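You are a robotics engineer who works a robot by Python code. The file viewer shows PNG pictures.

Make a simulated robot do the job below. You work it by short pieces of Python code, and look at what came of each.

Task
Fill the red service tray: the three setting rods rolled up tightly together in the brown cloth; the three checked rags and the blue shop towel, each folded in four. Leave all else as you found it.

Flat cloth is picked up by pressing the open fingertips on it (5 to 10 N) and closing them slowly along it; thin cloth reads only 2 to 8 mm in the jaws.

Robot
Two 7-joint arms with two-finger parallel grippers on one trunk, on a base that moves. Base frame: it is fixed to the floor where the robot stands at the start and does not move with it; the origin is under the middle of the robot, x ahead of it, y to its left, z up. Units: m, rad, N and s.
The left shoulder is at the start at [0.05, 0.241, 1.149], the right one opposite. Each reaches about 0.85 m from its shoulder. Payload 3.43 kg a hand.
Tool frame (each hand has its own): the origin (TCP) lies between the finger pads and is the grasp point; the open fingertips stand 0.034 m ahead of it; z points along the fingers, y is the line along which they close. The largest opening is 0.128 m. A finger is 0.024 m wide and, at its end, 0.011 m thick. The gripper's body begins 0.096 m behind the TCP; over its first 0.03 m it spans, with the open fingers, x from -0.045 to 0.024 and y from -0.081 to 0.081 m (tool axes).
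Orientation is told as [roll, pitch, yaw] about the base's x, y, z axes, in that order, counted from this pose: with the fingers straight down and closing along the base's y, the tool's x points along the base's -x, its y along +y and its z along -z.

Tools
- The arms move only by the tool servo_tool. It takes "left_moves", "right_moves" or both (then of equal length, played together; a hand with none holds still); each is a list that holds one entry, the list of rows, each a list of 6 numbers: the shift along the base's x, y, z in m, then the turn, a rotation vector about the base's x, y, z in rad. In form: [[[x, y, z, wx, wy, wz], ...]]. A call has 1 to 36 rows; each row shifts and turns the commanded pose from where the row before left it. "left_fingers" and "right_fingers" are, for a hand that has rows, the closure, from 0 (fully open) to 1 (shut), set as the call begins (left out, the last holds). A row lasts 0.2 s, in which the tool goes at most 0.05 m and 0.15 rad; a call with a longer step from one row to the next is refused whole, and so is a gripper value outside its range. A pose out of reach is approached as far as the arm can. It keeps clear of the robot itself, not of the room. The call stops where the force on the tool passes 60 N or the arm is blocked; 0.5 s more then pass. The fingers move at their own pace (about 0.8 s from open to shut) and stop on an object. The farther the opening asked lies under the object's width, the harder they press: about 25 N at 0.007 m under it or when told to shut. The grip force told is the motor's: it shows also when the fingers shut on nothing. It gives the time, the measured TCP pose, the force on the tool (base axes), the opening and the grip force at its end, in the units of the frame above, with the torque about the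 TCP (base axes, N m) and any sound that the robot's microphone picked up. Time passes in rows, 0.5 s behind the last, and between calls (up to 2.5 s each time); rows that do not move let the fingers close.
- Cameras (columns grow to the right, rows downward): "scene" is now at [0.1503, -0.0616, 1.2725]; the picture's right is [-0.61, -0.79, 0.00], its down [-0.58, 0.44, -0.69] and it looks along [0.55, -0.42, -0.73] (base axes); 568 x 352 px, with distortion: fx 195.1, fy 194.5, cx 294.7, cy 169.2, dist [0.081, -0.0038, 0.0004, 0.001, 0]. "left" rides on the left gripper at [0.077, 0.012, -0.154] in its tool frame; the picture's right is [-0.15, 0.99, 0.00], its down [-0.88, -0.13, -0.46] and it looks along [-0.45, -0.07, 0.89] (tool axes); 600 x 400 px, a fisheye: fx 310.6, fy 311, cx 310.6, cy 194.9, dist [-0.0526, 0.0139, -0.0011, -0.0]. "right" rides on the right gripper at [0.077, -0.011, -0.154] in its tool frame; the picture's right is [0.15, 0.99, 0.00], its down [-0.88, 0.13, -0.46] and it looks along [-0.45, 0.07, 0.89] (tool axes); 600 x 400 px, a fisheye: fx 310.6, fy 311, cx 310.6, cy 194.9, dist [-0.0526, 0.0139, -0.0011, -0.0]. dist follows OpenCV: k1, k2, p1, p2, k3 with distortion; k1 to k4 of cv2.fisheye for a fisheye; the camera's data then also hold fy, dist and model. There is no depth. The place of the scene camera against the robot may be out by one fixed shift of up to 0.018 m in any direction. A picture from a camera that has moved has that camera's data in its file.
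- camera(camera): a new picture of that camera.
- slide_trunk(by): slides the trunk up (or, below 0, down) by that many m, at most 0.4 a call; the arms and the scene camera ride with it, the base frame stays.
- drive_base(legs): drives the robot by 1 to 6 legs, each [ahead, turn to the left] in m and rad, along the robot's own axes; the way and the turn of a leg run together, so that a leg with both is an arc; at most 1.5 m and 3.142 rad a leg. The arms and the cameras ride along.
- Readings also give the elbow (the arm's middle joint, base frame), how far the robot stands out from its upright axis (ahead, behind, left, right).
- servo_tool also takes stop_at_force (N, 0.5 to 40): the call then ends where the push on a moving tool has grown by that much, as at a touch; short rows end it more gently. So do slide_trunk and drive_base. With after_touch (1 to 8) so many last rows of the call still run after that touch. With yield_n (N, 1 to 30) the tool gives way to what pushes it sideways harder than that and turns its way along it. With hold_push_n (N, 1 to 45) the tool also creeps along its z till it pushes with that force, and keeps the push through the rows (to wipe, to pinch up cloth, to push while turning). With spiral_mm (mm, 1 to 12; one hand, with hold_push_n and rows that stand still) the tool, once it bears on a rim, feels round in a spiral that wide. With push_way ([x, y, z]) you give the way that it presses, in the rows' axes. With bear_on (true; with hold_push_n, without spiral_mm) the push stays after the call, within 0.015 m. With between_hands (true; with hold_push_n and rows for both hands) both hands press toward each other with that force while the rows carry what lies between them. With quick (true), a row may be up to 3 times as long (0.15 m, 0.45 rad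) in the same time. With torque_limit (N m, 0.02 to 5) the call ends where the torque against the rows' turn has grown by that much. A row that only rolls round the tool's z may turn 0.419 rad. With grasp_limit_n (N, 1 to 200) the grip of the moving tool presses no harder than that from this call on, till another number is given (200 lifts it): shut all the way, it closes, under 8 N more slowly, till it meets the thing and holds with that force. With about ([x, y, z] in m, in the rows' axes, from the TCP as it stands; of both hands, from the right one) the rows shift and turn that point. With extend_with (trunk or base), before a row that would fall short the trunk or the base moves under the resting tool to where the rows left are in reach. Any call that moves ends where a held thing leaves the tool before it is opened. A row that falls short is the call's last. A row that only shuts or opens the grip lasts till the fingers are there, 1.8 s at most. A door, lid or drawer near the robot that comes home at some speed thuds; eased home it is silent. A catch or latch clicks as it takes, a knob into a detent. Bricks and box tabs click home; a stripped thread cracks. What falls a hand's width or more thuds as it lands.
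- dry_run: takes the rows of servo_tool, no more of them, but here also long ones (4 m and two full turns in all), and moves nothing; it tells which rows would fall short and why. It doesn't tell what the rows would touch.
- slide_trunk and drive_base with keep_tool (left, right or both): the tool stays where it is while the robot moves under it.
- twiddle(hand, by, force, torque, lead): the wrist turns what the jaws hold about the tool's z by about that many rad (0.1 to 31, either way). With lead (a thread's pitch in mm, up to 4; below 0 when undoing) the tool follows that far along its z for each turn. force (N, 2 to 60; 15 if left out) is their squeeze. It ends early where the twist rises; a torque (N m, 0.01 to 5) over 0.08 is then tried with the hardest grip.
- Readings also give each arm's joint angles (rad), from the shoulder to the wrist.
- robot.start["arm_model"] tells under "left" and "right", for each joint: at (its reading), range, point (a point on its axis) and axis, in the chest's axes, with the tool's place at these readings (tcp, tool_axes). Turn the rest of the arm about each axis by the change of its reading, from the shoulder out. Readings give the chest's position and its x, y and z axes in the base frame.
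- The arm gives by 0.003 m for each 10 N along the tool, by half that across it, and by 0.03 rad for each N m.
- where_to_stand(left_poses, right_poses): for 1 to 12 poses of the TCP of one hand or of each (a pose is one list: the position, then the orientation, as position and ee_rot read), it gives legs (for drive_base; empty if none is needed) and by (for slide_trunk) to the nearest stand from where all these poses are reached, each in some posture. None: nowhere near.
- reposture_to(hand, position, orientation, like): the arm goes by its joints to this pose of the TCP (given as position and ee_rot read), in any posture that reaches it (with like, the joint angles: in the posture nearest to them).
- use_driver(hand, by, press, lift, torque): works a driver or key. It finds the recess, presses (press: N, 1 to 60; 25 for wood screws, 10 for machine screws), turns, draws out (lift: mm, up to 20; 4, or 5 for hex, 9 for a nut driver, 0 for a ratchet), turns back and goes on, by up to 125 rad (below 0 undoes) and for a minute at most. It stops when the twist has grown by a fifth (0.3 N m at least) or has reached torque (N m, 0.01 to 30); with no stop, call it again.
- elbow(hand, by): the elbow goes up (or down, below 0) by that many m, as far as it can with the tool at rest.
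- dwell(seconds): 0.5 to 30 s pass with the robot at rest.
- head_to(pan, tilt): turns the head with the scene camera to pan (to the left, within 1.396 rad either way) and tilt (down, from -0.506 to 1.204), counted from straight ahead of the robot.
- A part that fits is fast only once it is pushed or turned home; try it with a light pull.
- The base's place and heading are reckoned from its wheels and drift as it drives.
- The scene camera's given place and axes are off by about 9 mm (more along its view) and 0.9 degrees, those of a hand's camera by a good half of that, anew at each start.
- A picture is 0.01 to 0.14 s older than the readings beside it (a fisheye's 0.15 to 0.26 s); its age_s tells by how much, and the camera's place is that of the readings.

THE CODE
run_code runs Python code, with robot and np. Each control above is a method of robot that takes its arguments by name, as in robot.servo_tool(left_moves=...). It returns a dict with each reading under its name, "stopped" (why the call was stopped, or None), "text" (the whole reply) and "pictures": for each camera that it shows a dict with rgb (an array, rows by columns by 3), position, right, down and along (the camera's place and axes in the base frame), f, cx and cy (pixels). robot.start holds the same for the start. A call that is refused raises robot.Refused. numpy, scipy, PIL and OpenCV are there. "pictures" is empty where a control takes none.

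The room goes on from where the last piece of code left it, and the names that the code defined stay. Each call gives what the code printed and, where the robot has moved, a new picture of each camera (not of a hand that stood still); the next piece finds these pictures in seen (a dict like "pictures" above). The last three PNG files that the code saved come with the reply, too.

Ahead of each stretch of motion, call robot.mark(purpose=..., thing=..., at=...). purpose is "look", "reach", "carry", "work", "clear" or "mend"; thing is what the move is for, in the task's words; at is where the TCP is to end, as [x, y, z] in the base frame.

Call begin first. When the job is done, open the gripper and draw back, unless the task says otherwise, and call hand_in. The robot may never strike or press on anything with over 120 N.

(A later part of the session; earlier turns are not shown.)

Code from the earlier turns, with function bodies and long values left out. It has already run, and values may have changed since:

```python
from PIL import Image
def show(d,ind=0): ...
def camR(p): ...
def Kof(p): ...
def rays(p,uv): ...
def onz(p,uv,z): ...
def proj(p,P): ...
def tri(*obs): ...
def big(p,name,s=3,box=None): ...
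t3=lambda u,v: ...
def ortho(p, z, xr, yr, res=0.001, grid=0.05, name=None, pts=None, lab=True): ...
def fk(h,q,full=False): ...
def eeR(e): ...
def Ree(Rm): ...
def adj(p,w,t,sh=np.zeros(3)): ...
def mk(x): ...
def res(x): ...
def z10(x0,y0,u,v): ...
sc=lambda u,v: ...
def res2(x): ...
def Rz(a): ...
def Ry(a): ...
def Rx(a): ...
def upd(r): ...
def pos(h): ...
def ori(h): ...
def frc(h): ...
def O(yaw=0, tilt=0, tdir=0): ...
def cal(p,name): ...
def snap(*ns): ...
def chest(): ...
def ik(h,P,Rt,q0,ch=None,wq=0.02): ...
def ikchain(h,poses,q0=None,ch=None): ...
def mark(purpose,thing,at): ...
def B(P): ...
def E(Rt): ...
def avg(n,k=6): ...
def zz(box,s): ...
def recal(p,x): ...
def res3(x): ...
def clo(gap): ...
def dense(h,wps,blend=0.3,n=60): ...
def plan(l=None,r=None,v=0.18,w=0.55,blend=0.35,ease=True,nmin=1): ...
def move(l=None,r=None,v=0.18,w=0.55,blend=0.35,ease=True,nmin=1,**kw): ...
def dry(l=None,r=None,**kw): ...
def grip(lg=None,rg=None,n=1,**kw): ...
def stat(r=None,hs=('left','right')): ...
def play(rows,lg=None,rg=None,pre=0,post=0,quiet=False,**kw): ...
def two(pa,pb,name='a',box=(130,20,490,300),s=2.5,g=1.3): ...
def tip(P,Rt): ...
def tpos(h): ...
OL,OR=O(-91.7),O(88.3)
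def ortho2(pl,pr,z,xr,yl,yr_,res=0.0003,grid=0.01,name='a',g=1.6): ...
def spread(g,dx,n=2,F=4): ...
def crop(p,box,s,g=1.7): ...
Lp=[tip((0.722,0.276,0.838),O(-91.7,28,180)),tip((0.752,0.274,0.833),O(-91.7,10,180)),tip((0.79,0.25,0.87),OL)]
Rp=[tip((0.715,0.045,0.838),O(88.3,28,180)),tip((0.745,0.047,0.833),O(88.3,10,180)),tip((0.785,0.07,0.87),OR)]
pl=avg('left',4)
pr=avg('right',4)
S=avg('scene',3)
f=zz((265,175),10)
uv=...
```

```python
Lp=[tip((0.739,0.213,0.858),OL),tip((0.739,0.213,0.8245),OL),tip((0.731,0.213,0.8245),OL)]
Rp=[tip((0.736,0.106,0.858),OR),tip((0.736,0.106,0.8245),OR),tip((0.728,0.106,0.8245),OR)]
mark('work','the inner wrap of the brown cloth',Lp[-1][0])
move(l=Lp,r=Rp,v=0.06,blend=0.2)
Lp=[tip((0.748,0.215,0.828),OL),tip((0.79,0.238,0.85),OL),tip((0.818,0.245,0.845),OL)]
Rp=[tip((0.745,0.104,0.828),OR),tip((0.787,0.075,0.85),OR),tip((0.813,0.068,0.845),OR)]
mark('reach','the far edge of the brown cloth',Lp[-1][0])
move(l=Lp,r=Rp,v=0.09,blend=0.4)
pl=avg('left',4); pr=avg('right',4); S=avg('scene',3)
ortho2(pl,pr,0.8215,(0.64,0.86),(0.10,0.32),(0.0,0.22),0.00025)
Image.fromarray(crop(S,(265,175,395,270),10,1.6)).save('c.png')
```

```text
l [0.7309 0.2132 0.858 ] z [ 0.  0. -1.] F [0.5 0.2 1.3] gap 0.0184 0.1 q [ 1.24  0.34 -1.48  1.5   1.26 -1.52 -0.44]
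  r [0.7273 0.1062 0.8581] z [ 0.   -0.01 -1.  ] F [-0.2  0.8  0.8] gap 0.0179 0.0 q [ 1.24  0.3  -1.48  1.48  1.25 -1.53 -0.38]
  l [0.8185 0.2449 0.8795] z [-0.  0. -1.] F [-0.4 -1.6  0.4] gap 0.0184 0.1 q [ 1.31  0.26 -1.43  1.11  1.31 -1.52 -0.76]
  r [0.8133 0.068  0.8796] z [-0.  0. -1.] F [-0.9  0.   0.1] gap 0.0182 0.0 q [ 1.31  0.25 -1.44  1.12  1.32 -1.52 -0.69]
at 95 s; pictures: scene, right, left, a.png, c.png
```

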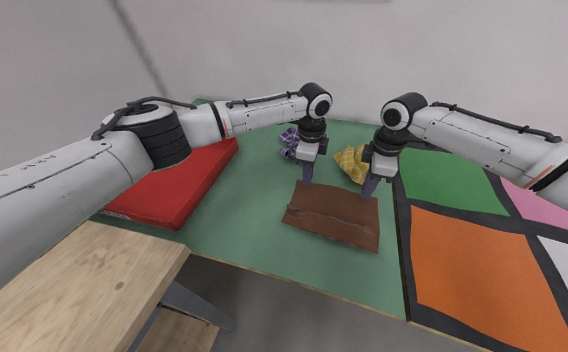

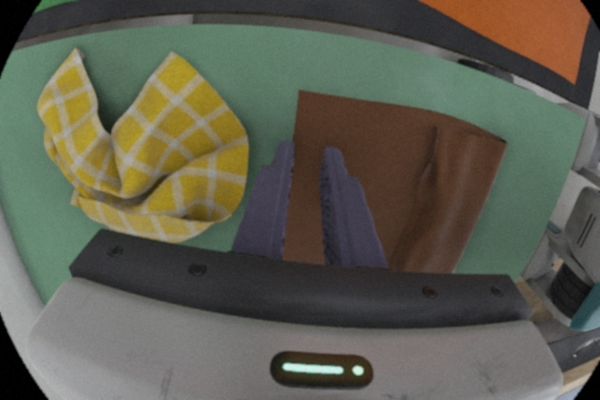

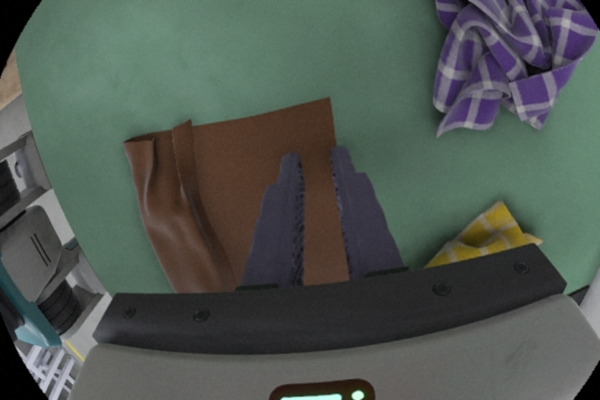

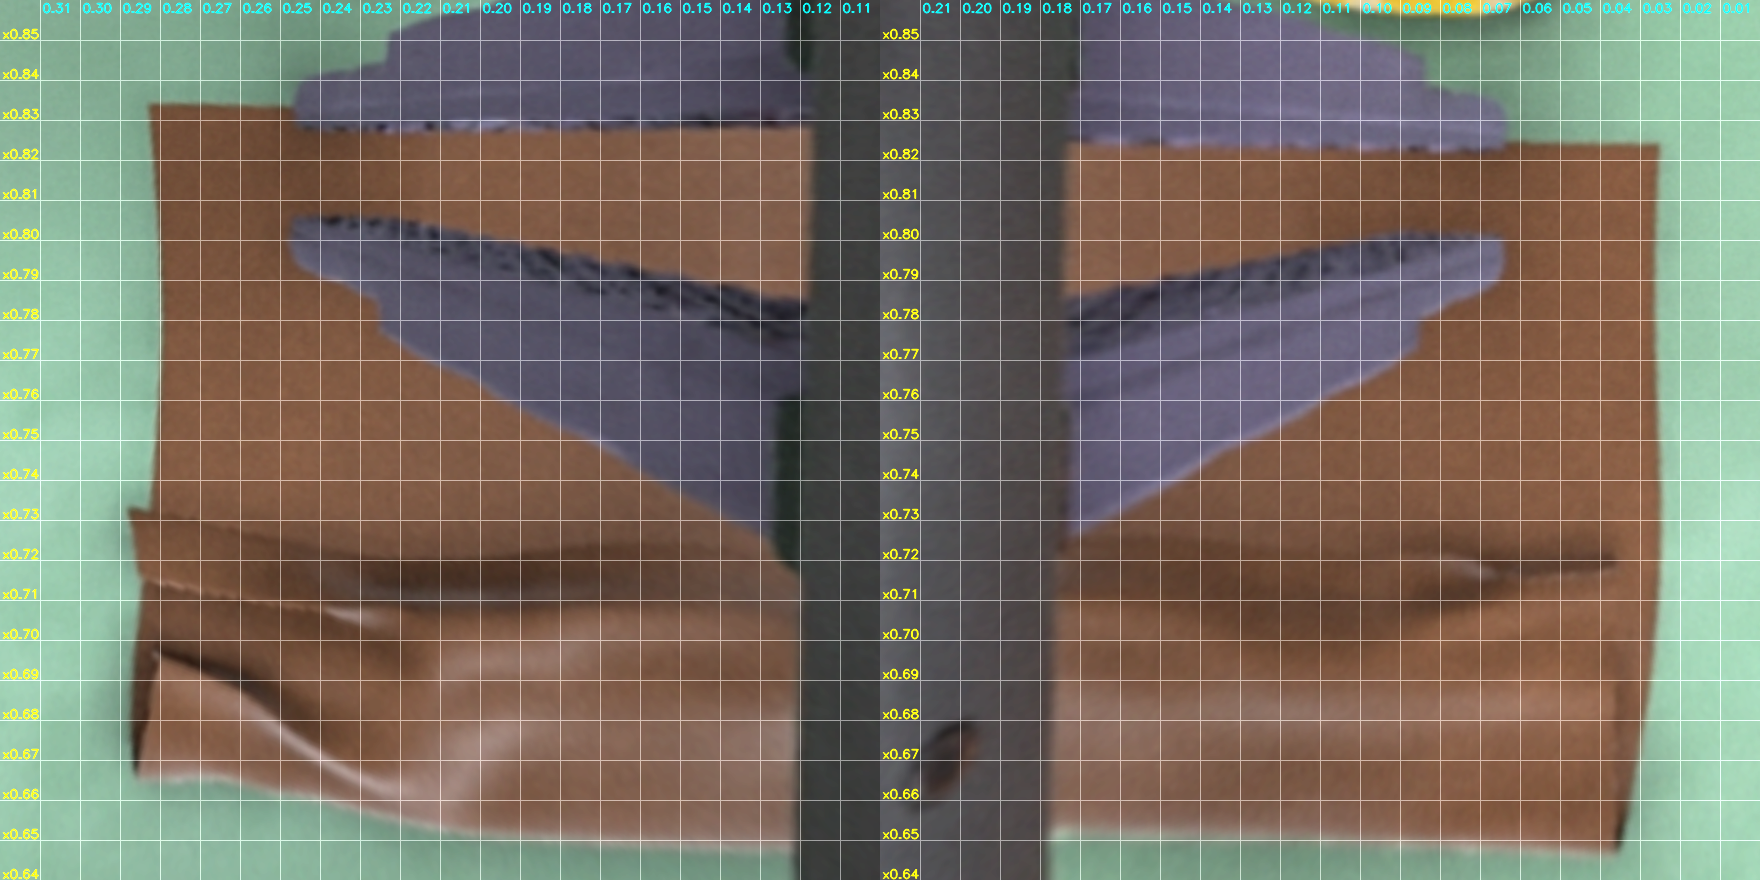

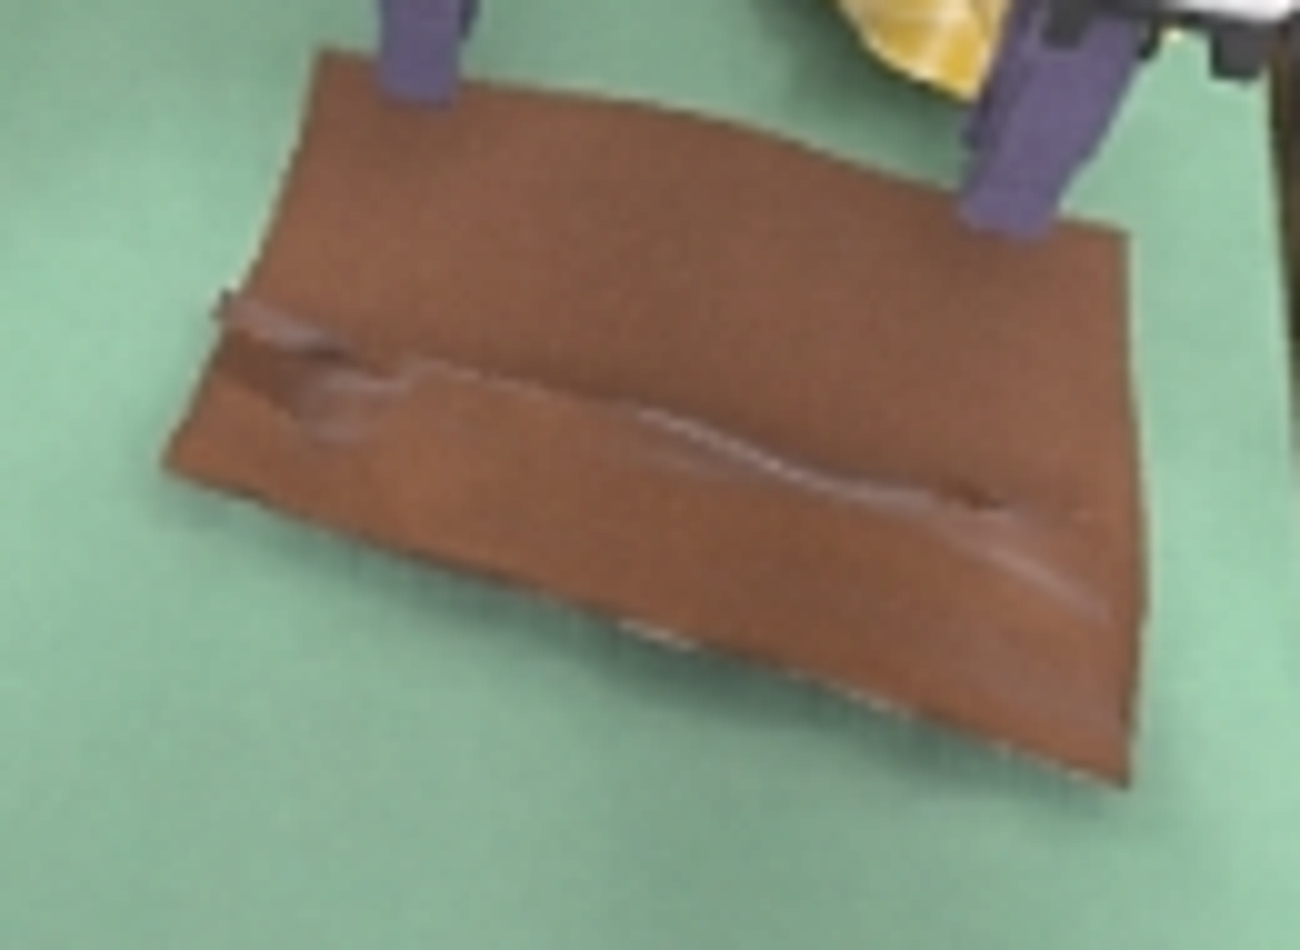

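```python
def pinch(l=None,r=None,F=6,lim=7):
    hs=[h for h,x in(('left',l),('right',r)) if x]
    play({h:np.zeros((4,6)) for h in hs},hold_push_n=F)
    return play({h:np.zeros((6,6)) for h in hs},lg=0 if l else None,rg=0 if r else None,grasp_limit_n=lim,hold_push_n=F)
move(l=[tip((0.8195,0.245,0.824),OL)],r=[tip((0.811,0.068,0.824),OR)],v=0.05)
mark('work','the far edge of the brown cloth',pos('left'))
pinch(1,1)
pl=avg('left',4); pr=avg('right',4)
Image.fromarray(np.hstack([crop(pl,(110,60,410,290),3),crop(pr,(230,60,530,290),3)])).save('a.png')
```

```text
l [0.8191 0.2455 0.8577] z [ 0.   -0.01 -1.  ] F [-0.5 -1.8  4.8] gap 0.0184 0.0 q [ 1.27  0.26 -1.44  1.08  1.29 -1.48 -0.78]
  r [0.8111 0.0676 0.8581] z [-0.  0. -1.] F [-0.9 -0.1  0.9] gap 0.0182 0.0 q [ 1.28  0.25 -1.45  1.1   1.3  -1.48 -0.69]
  l [0.8188 0.2445 0.8563] z [ 0.   -0.01 -1.  ] F [ 0.5 -1.1  3.4] gap 0.0184 0.0 q [ 1.27  0.25 -1.44  1.08  1.29 -1.48 -0.78]
  r [0.8113 0.0678 0.855 ] z [ 0.  0. -1.] F [-1.3 -0.7  8.1] gap 0.0179 0.0 q [ 1.27  0.24 -1.45  1.09  1.29 -1.48 -0.69]
  l [0.8188 0.2451 0.8554] z [ 0.01 -0.01 -1.  ] F [ 2.  -2.3  5.5] gap 0.0 19.6 q [ 1.27  0.26 -1.44  1.08  1.29 -1.47 -0.78]
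  r [0.811  0.0685 0.8551] z [ 0.  0. -1.] F [1.  1.7 6. ] gap 0.0021 8.1 q [ 1.27  0.24 -1.45  1.1   1.29 -1.48 -0.7 ]
at 101 s; pictures: scene, right, left, a.png
```

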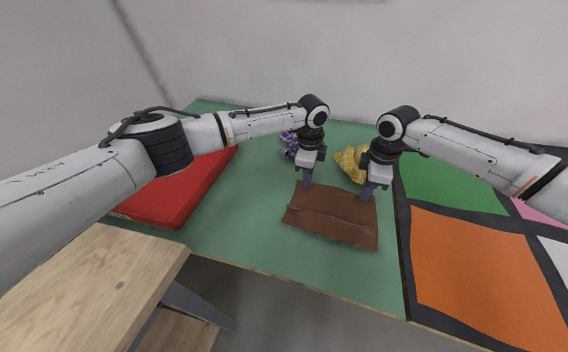

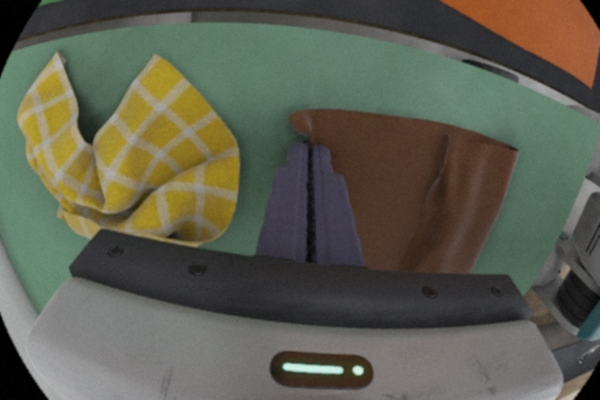

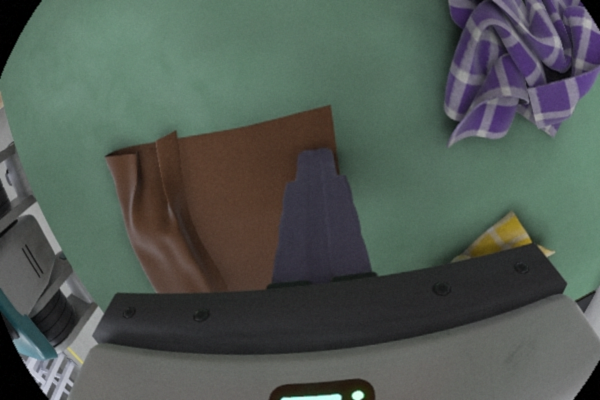

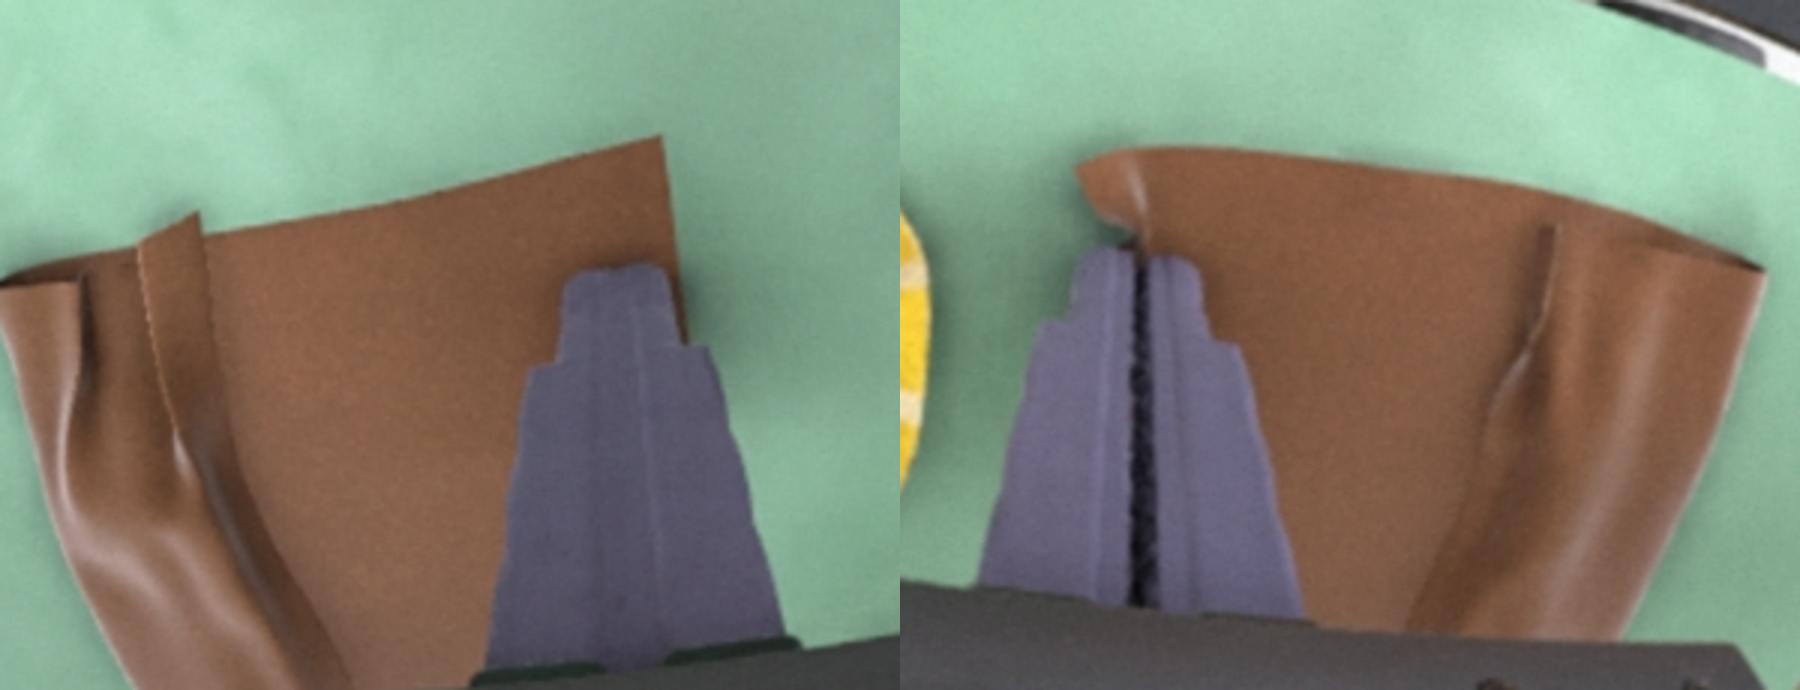

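```python
def pinch(l=None,r=None,F=8,lim=7,n=6):
    hs=[h for h,x in(('left',l),('right',r)) if x]
    play({h:np.zeros((n,6)) for h in hs},hold_push_n=F)
    return play({h:np.zeros((6,6)) for h in hs},lg=0 if l else None,rg=0 if r else None,grasp_limit_n=lim,hold_push_n=F)
mark('mend','the far edge of the brown cloth',pos('left'))
move(l=[tip((0.8195,0.245,0.826),OL)],v=0.03,ease=False)
move(l=[tip((0.8195,0.245,0.8225),OL)],v=0.01,ease=False,lg=0.018,pre=2)
pinch(1,None,F=9)
pl=avg('left',4); pr=avg('right',4)
Image.fromarray(np.hstack([crop(pl,(110,60,410,290),3),crop(pr,(230,60,530,290),3)])).save('a.png')
```

```text
l [0.8189 0.2448 0.8574] z [-0.  0. -1.] F [ 0.8 -1.5 -2.2] gap 0.0 19.5 q [ 1.27  0.24 -1.44  1.07  1.29 -1.49 -0.78]
  l [0.8192 0.2453 0.8565] z [ 0.01  0.   -1.  ] F [ 0.  -2.1 -0.4] gap 0.0179 0.2 q [ 1.27  0.25 -1.44  1.08  1.28 -1.48 -0.77]
  l [0.8203 0.2447 0.8553] z [ 0.01  0.   -1.  ] F [0.4 0.2 9.1] gap 0.0179 0.1 q [ 1.27  0.24 -1.44  1.06  1.28 -1.48 -0.78]
  l [0.8201 0.2437 0.8553] z [ 0.01  0.   -1.  ] F [ 1.1 -3.9  6.7] gap 0.0016 12.7 q [ 1.27  0.24 -1.44  1.06  1.28 -1.48 -0.78]
at 107 s; pictures: scene, a.png
```

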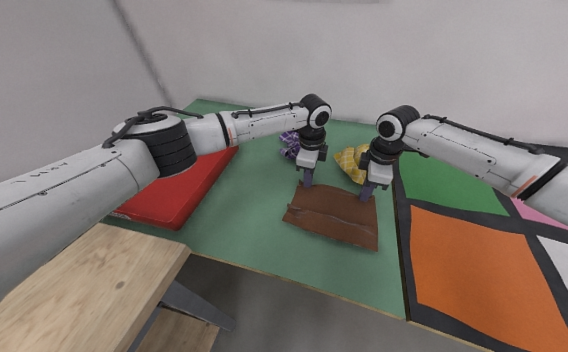

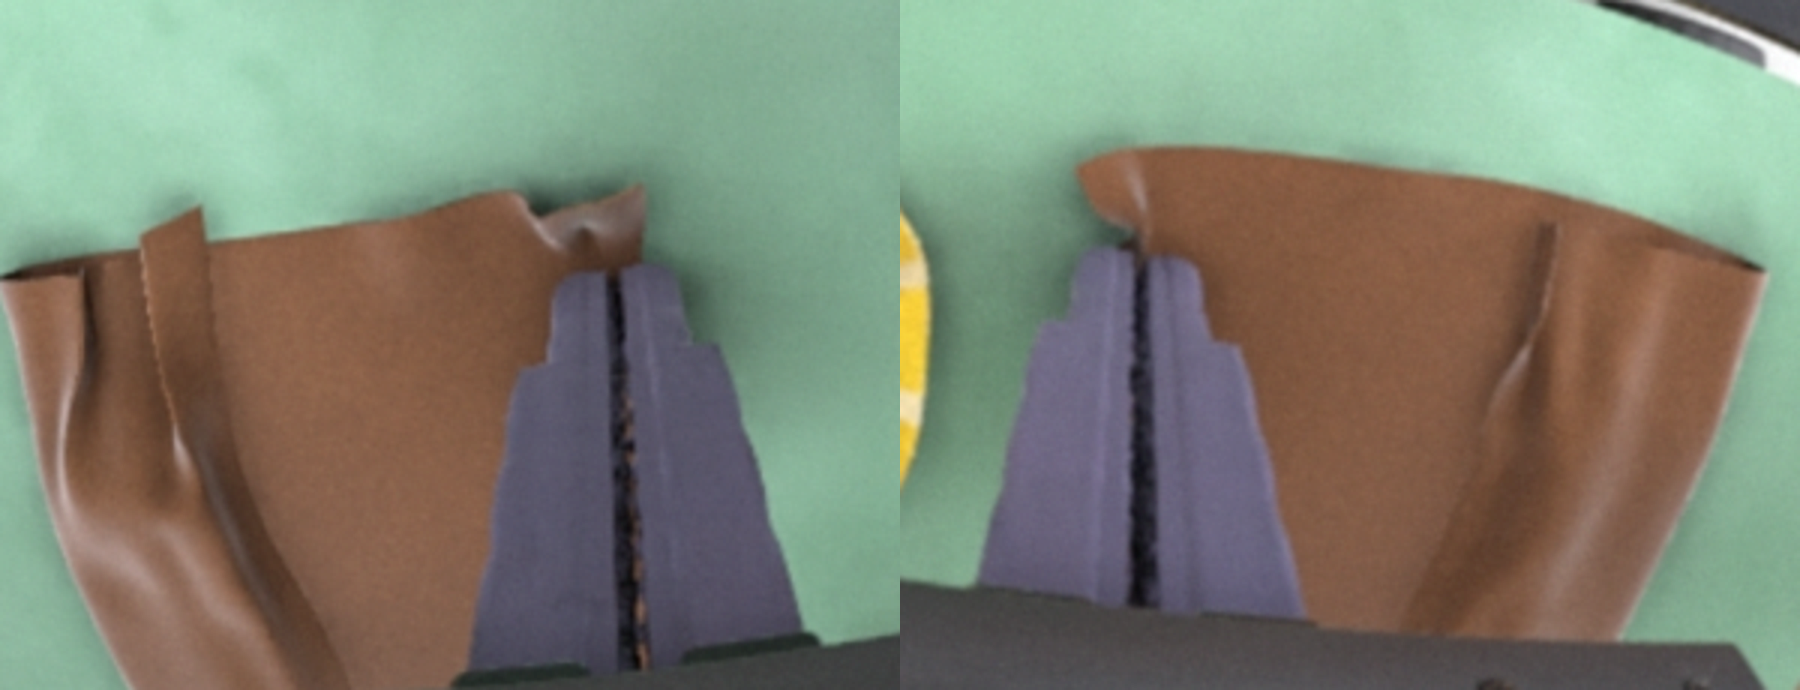

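```python
def wrap(X0,y,R_,yaw):
    r_=R_-0.016; z0=0.8215; P=[(0.906*R_,0.42*R_,0),(0.574*R_,0.82*R_,5),(0,R_,12),(-0.574*r_,0.016+0.82*r_,20),(-0.906*r_,0.016+0.42*r_,27),(-r_+0.003,0.013,30)]
    return [tip((X0+dx,y,z0+dz+0.002),O(yaw,t,0)) for dx,dz,t in P]
Lp=wrap(0.713,0.245,0.102,-91.7); Rp=wrap(0.710,0.067,0.098,88.3)
x=dry(l=Lp,r=Rp)
if 'every row' in x['text']:
    mark('work','the brown cloth round the rods',Lp[-1][0])
    move(l=Lp[:3],r=Rp[:3],v=0.08,w=0.35,blend=0.5,lg=0,rg=0,grasp_limit_n=12)
    pl=avg('left',3); pr=avg('right',3); S=avg('scene',3)
    Image.fromarray(np.hstack([crop(pl,(180,40,440,290),3.4),crop(pr,(180,40,440,290),3.4)])).save('a.png')
    Image.fromarray(crop(S,(265,175,395,270),10,1.6)).save('c.png')
```

```text
DRY every row is in reach
  l [0.7061 0.2453 0.954 ] z [ 0.2  -0.   -0.98] F [ 2.3 -5.3 -0.7] gap 0.0016 12.7 q [ 1.34  0.53 -1.39  1.92  1.21 -1.65 -0.25]
  r [0.7029 0.0671 0.9523] z [ 0.21  0.   -0.98] F [-0.6  4.7 -0.3] gap 0.0018 12.0 q [ 1.35  0.52 -1.42  1.93  1.2  -1.63 -0.17]
at 110 s; pictures: scene, right, left, a.png, c.png
```

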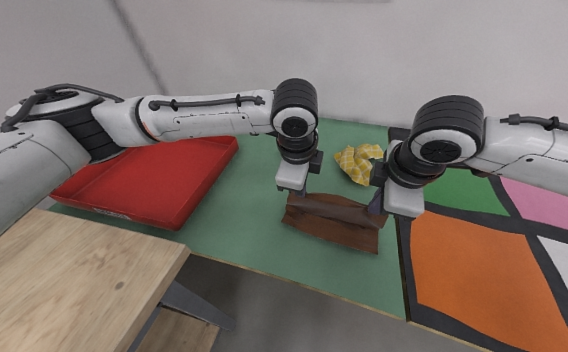

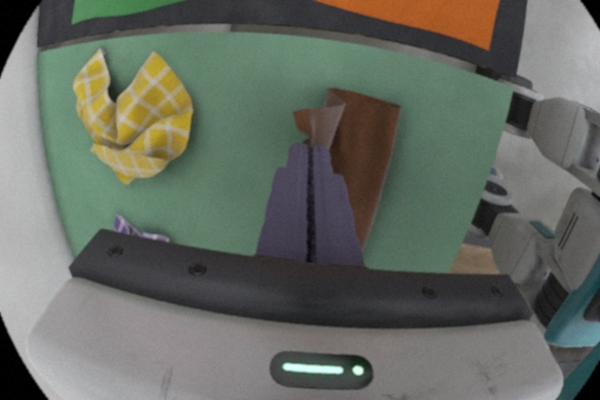

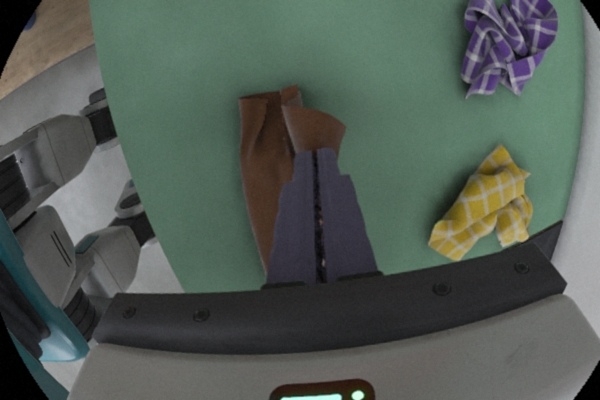

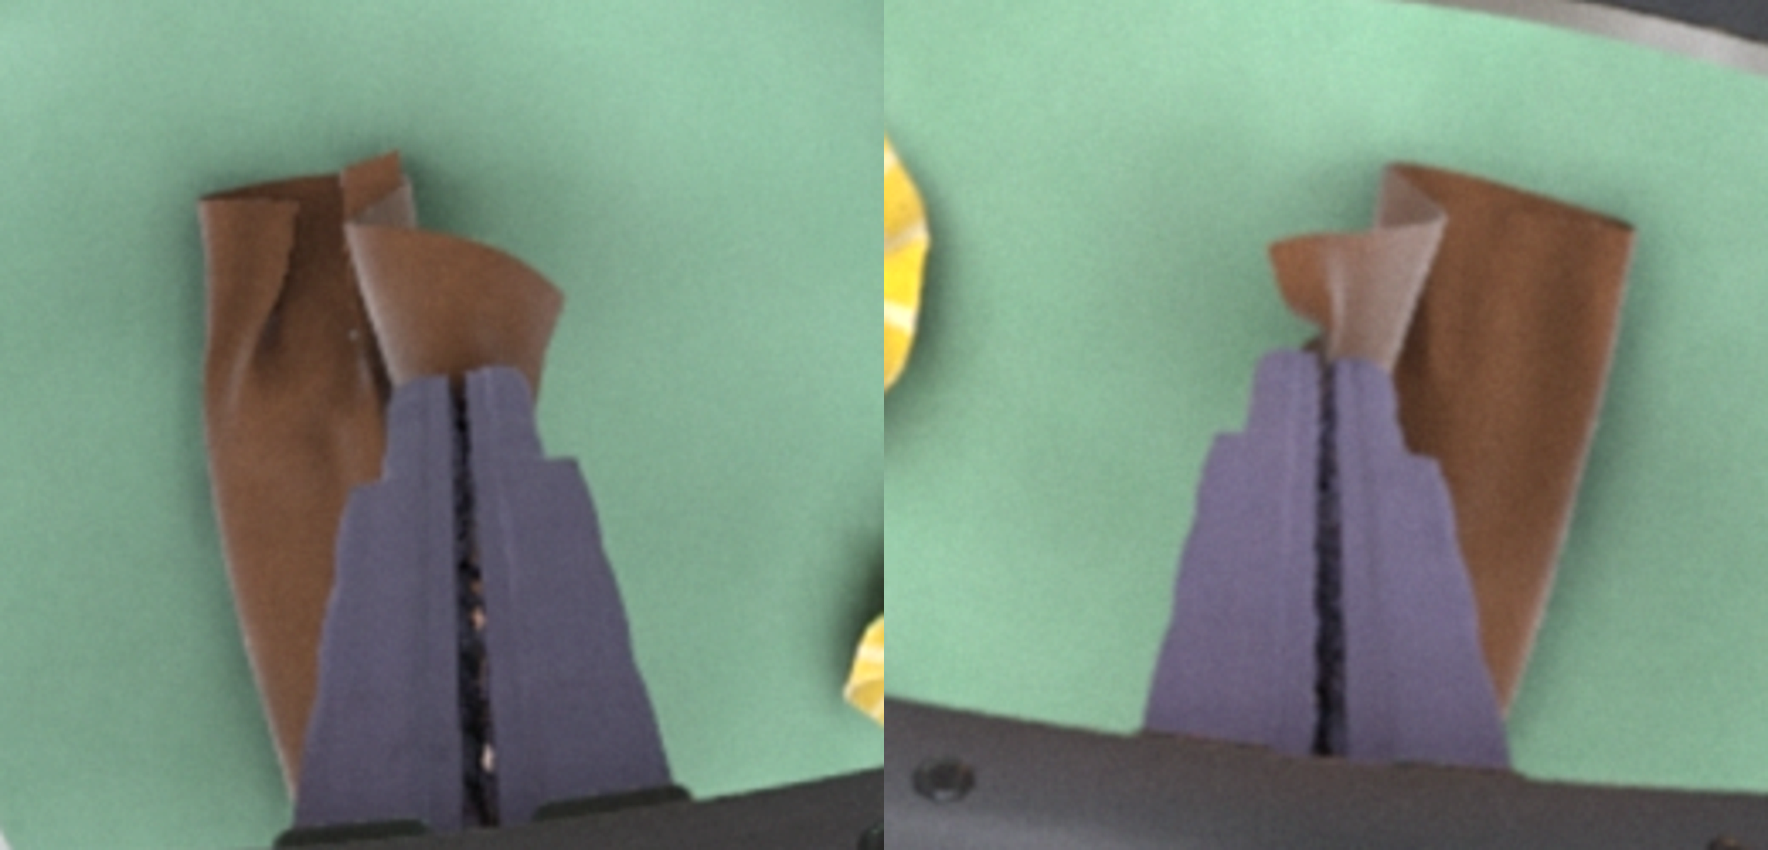

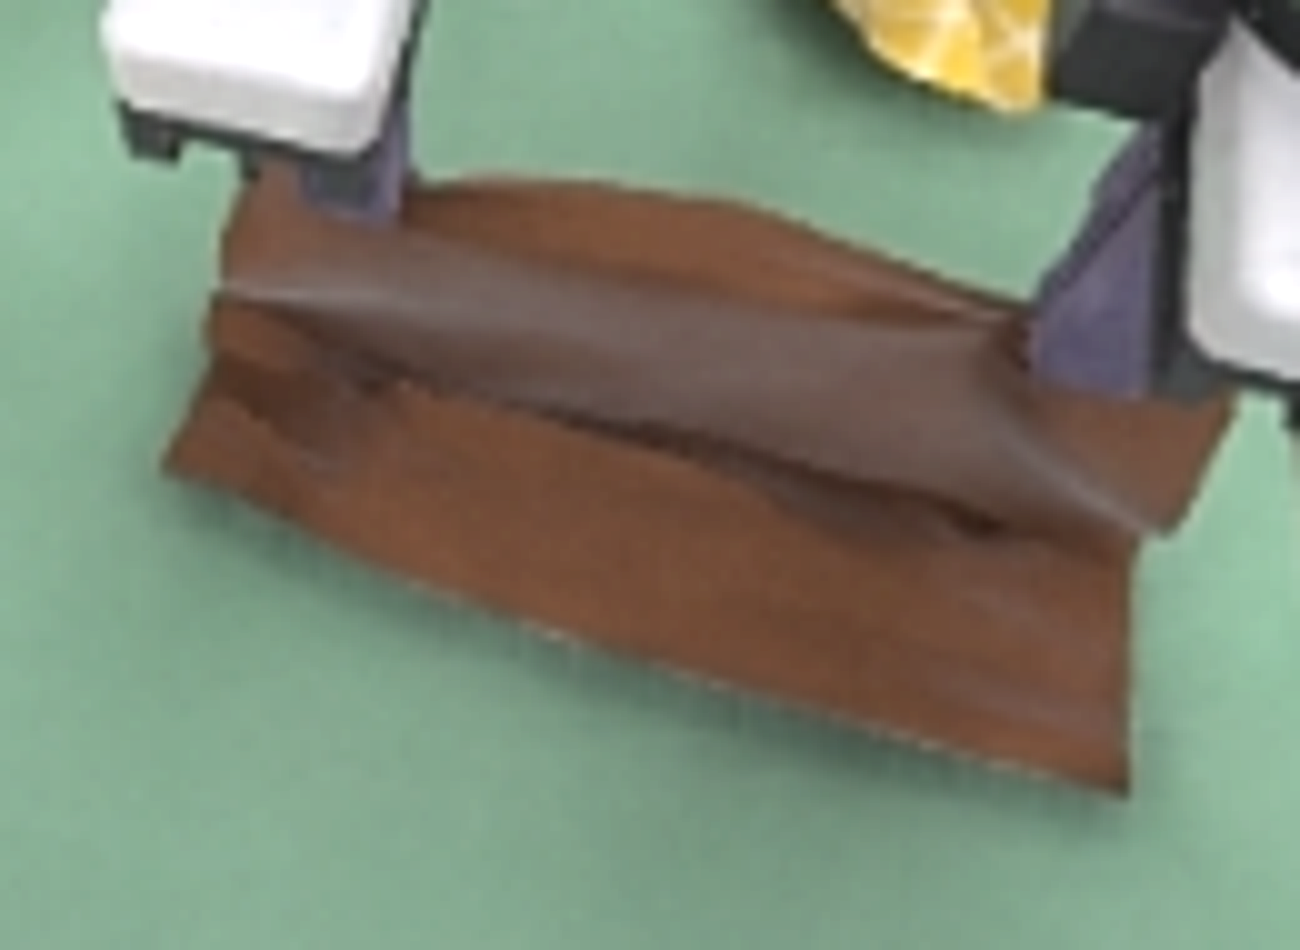

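```python
def wrap2(X0,y,R_,yaw,T):
    r_=R_-0.016; z0=0.8215; P=[(-0.574*r_,0.016+0.82*r_,12+(T-12)*0.35),(-0.906*r_,0.016+0.42*r_,12+(T-12)*0.7),(-r_-0.002,0.013,T)]
    return [tip((X0+dx,y,z0+dz+0.002),O(yaw,t,0)) for dx,dz,t in P]
for T in(52,42,32):
    Lp=wrap2(0.713,0.2445,0.102,-91.7,T); Rp=wrap2(0.710,0.0675,0.098,88.3,T)
    x=dry(l=Lp,r=Rp)
    if 'every row' in x['text']: break
mark('work','the brown cloth round the rods',Lp[-1][0])
move(l=Lp,r=Rp,v=0.07,w=0.35,blend=0.5)
pl=avg('left',3); pr=avg('right',3); S=avg('scene',3)
Image.fromarray(np.hstack([crop(pl,(180,40,440,290),3.4),crop(pr,(180,40,440,290),3.4)])).save('a.png')
Image.fromarray(crop(S,(255,185,405,300),9,1.6)).save('c.png')
```

```text
DRY left hand would fall short: row 6 (row 6: the arm would meet the robot's body; short by 0.019 m and 0.087 rad; the last pose is in reach with the trunk moved by -0.35 m; with extend_with the robot looks for a place from which the rows are in reach)
right hand would fall short: row 6 (row 6: the arm would meet the robot's body; short by 0.016 m and 0.07 rad; the last pose is in reach with the trunk moved by -0.35 m; with extend_with the robot looks for a place from which the rows are in reach)
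DRY every row is in reach
  l [0.6023 0.2449 0.8618] z [ 0.67 -0.   -0.74] F [-0.4 -4.6  2.2] gap 0.0016 12.9 q [ 1.07  0.49 -1.95  2.37  0.15 -1.8   0.34]
  r [0.6032 0.0674 0.8613] z [ 0.67 -0.   -0.74] F [ 0.5  4.6 -1.2] gap 0.0018 12.3 q [ 1.08  0.47 -1.94  2.35  0.17 -1.79  0.4 ]
at 113 s; pictures: scene, right, left, a.png, c.png
```

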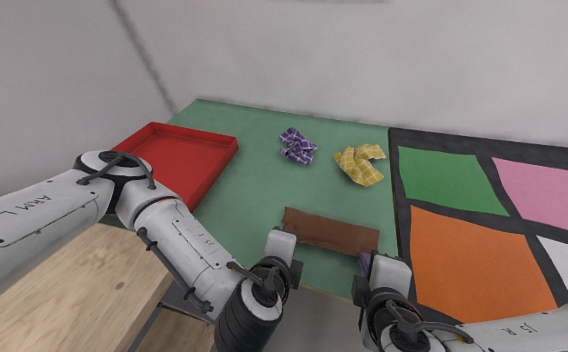

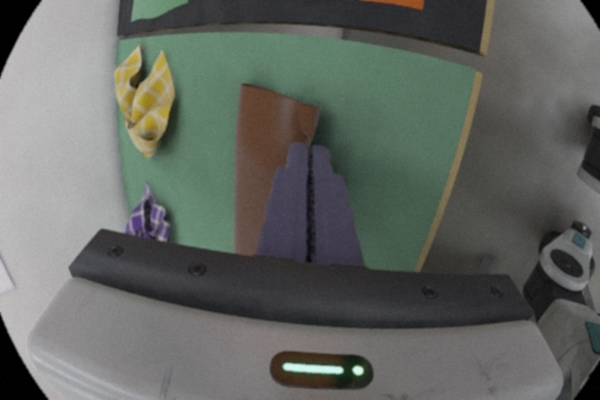

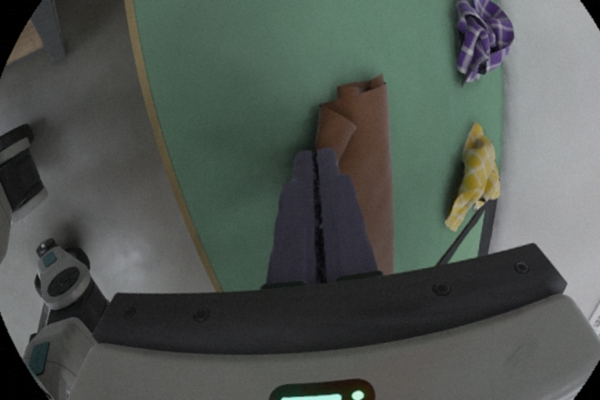

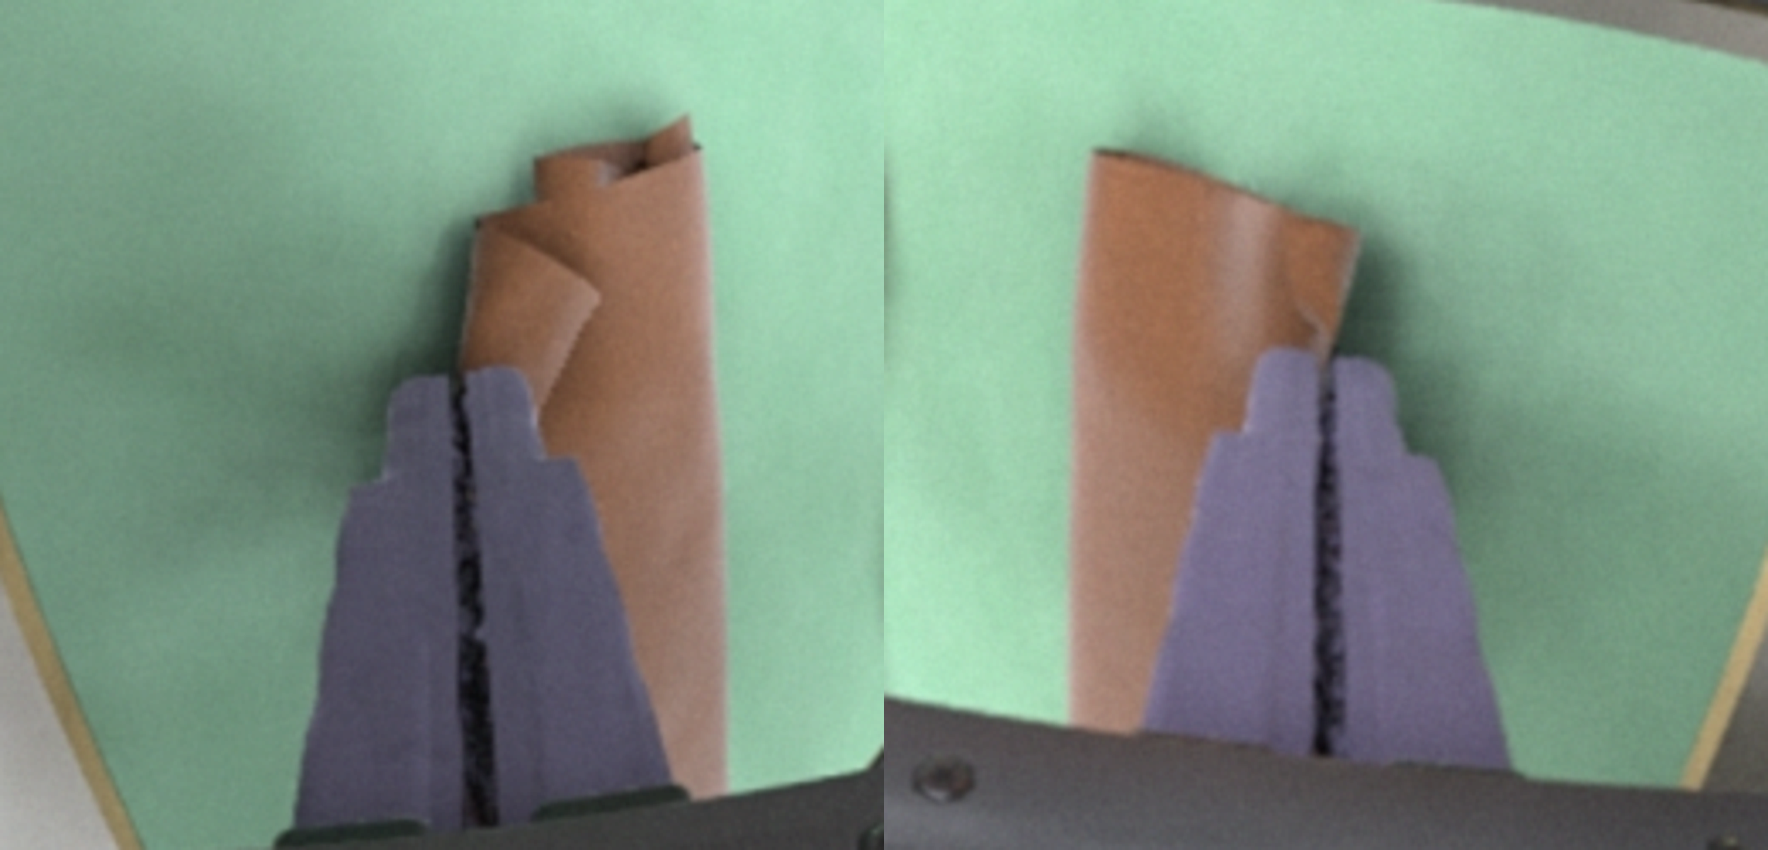

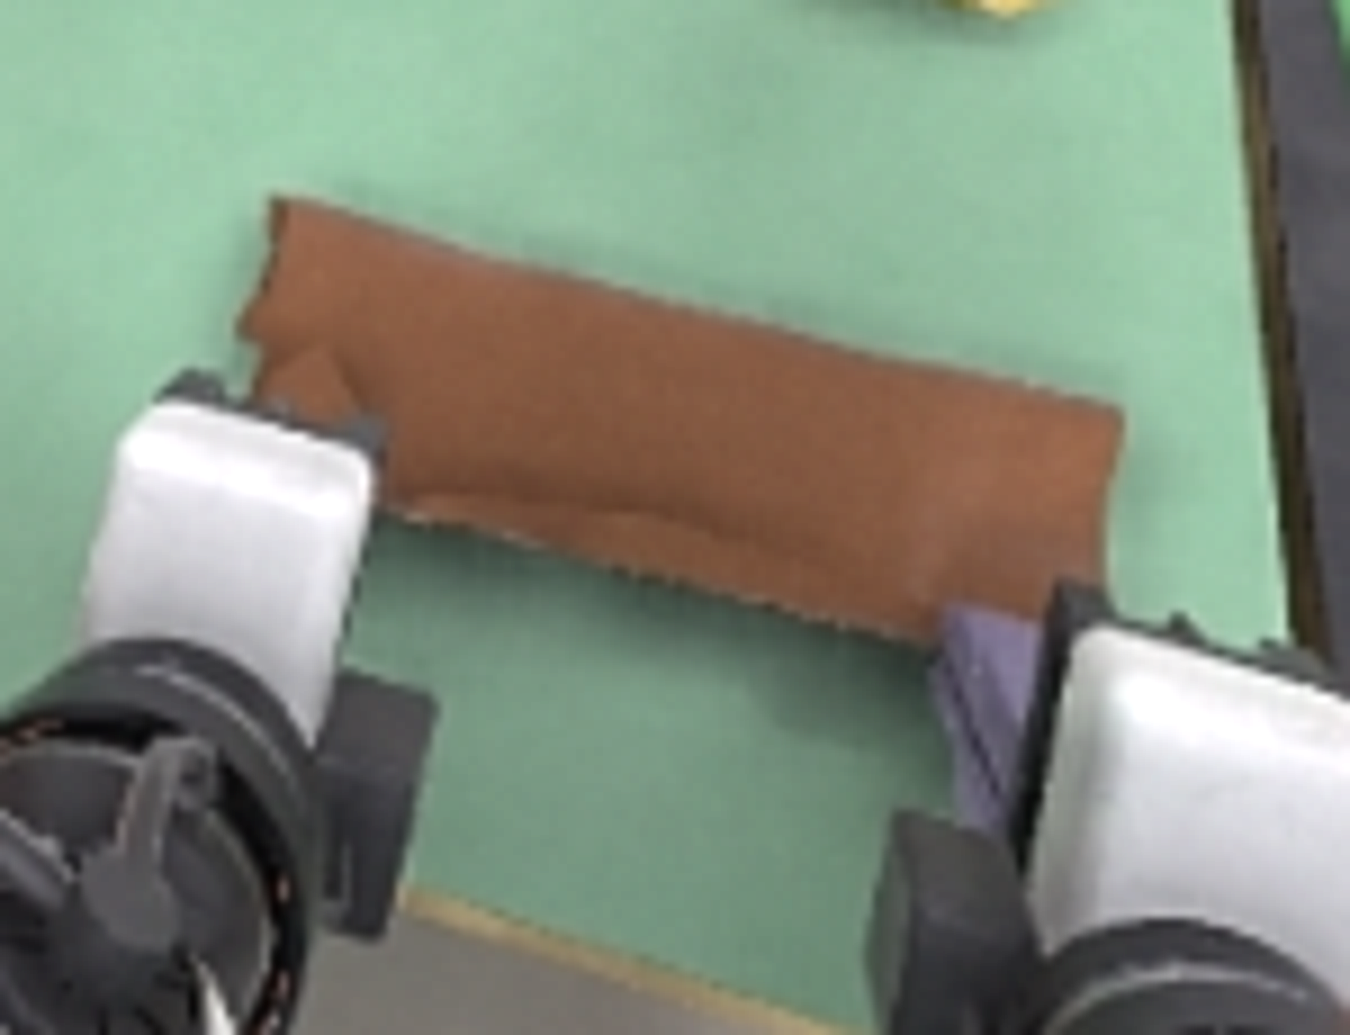

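```python
a0=ortho(S,0.836,(0.58,0.76),(0.0,0.32),0.00025,0.01)
Lp=[tip((0.615,0.2435,0.831),O(-91.7,38,0))]; Rp=[tip((0.616,0.0685,0.831),O(88.3,38,0))]
mark('work','the brown cloth round the rods',Lp[-1][0])
move(l=Lp,r=Rp,v=0.02,w=0.2)
pl=avg('left',3); pr=avg('right',3); S=avg('scene',3)
a1=ortho(S,0.836,(0.58,0.76),(0.0,0.32),0.00025,0.01)
Image.fromarray(np.clip(np.vstack([a0,a1])*1.5,0,255).astype(np.uint8)).save('c.png')
Image.fromarray(np.hstack([crop(pl,(220,40,440,290),3.4),crop(pr,(180,40,400,290),3.4)])).save('a.png')
```

```text
l [0.5938 0.2441 0.8575] z [ 0.62  0.   -0.79] F [ 2.4 -2.7  1. ] gap 0.0016 12.5 q [ 1.07  0.49 -1.9   2.37  0.24 -1.78  0.33]
  r [0.5948 0.0679 0.8578] z [ 0.62 -0.   -0.79] F [-0.3  3.2 -0.7] gap 0.0018 12.0 q [ 1.09  0.47 -1.92  2.36  0.26 -1.77  0.39]
at 115 s; pictures: scene, right, left, c.png, a.png
```

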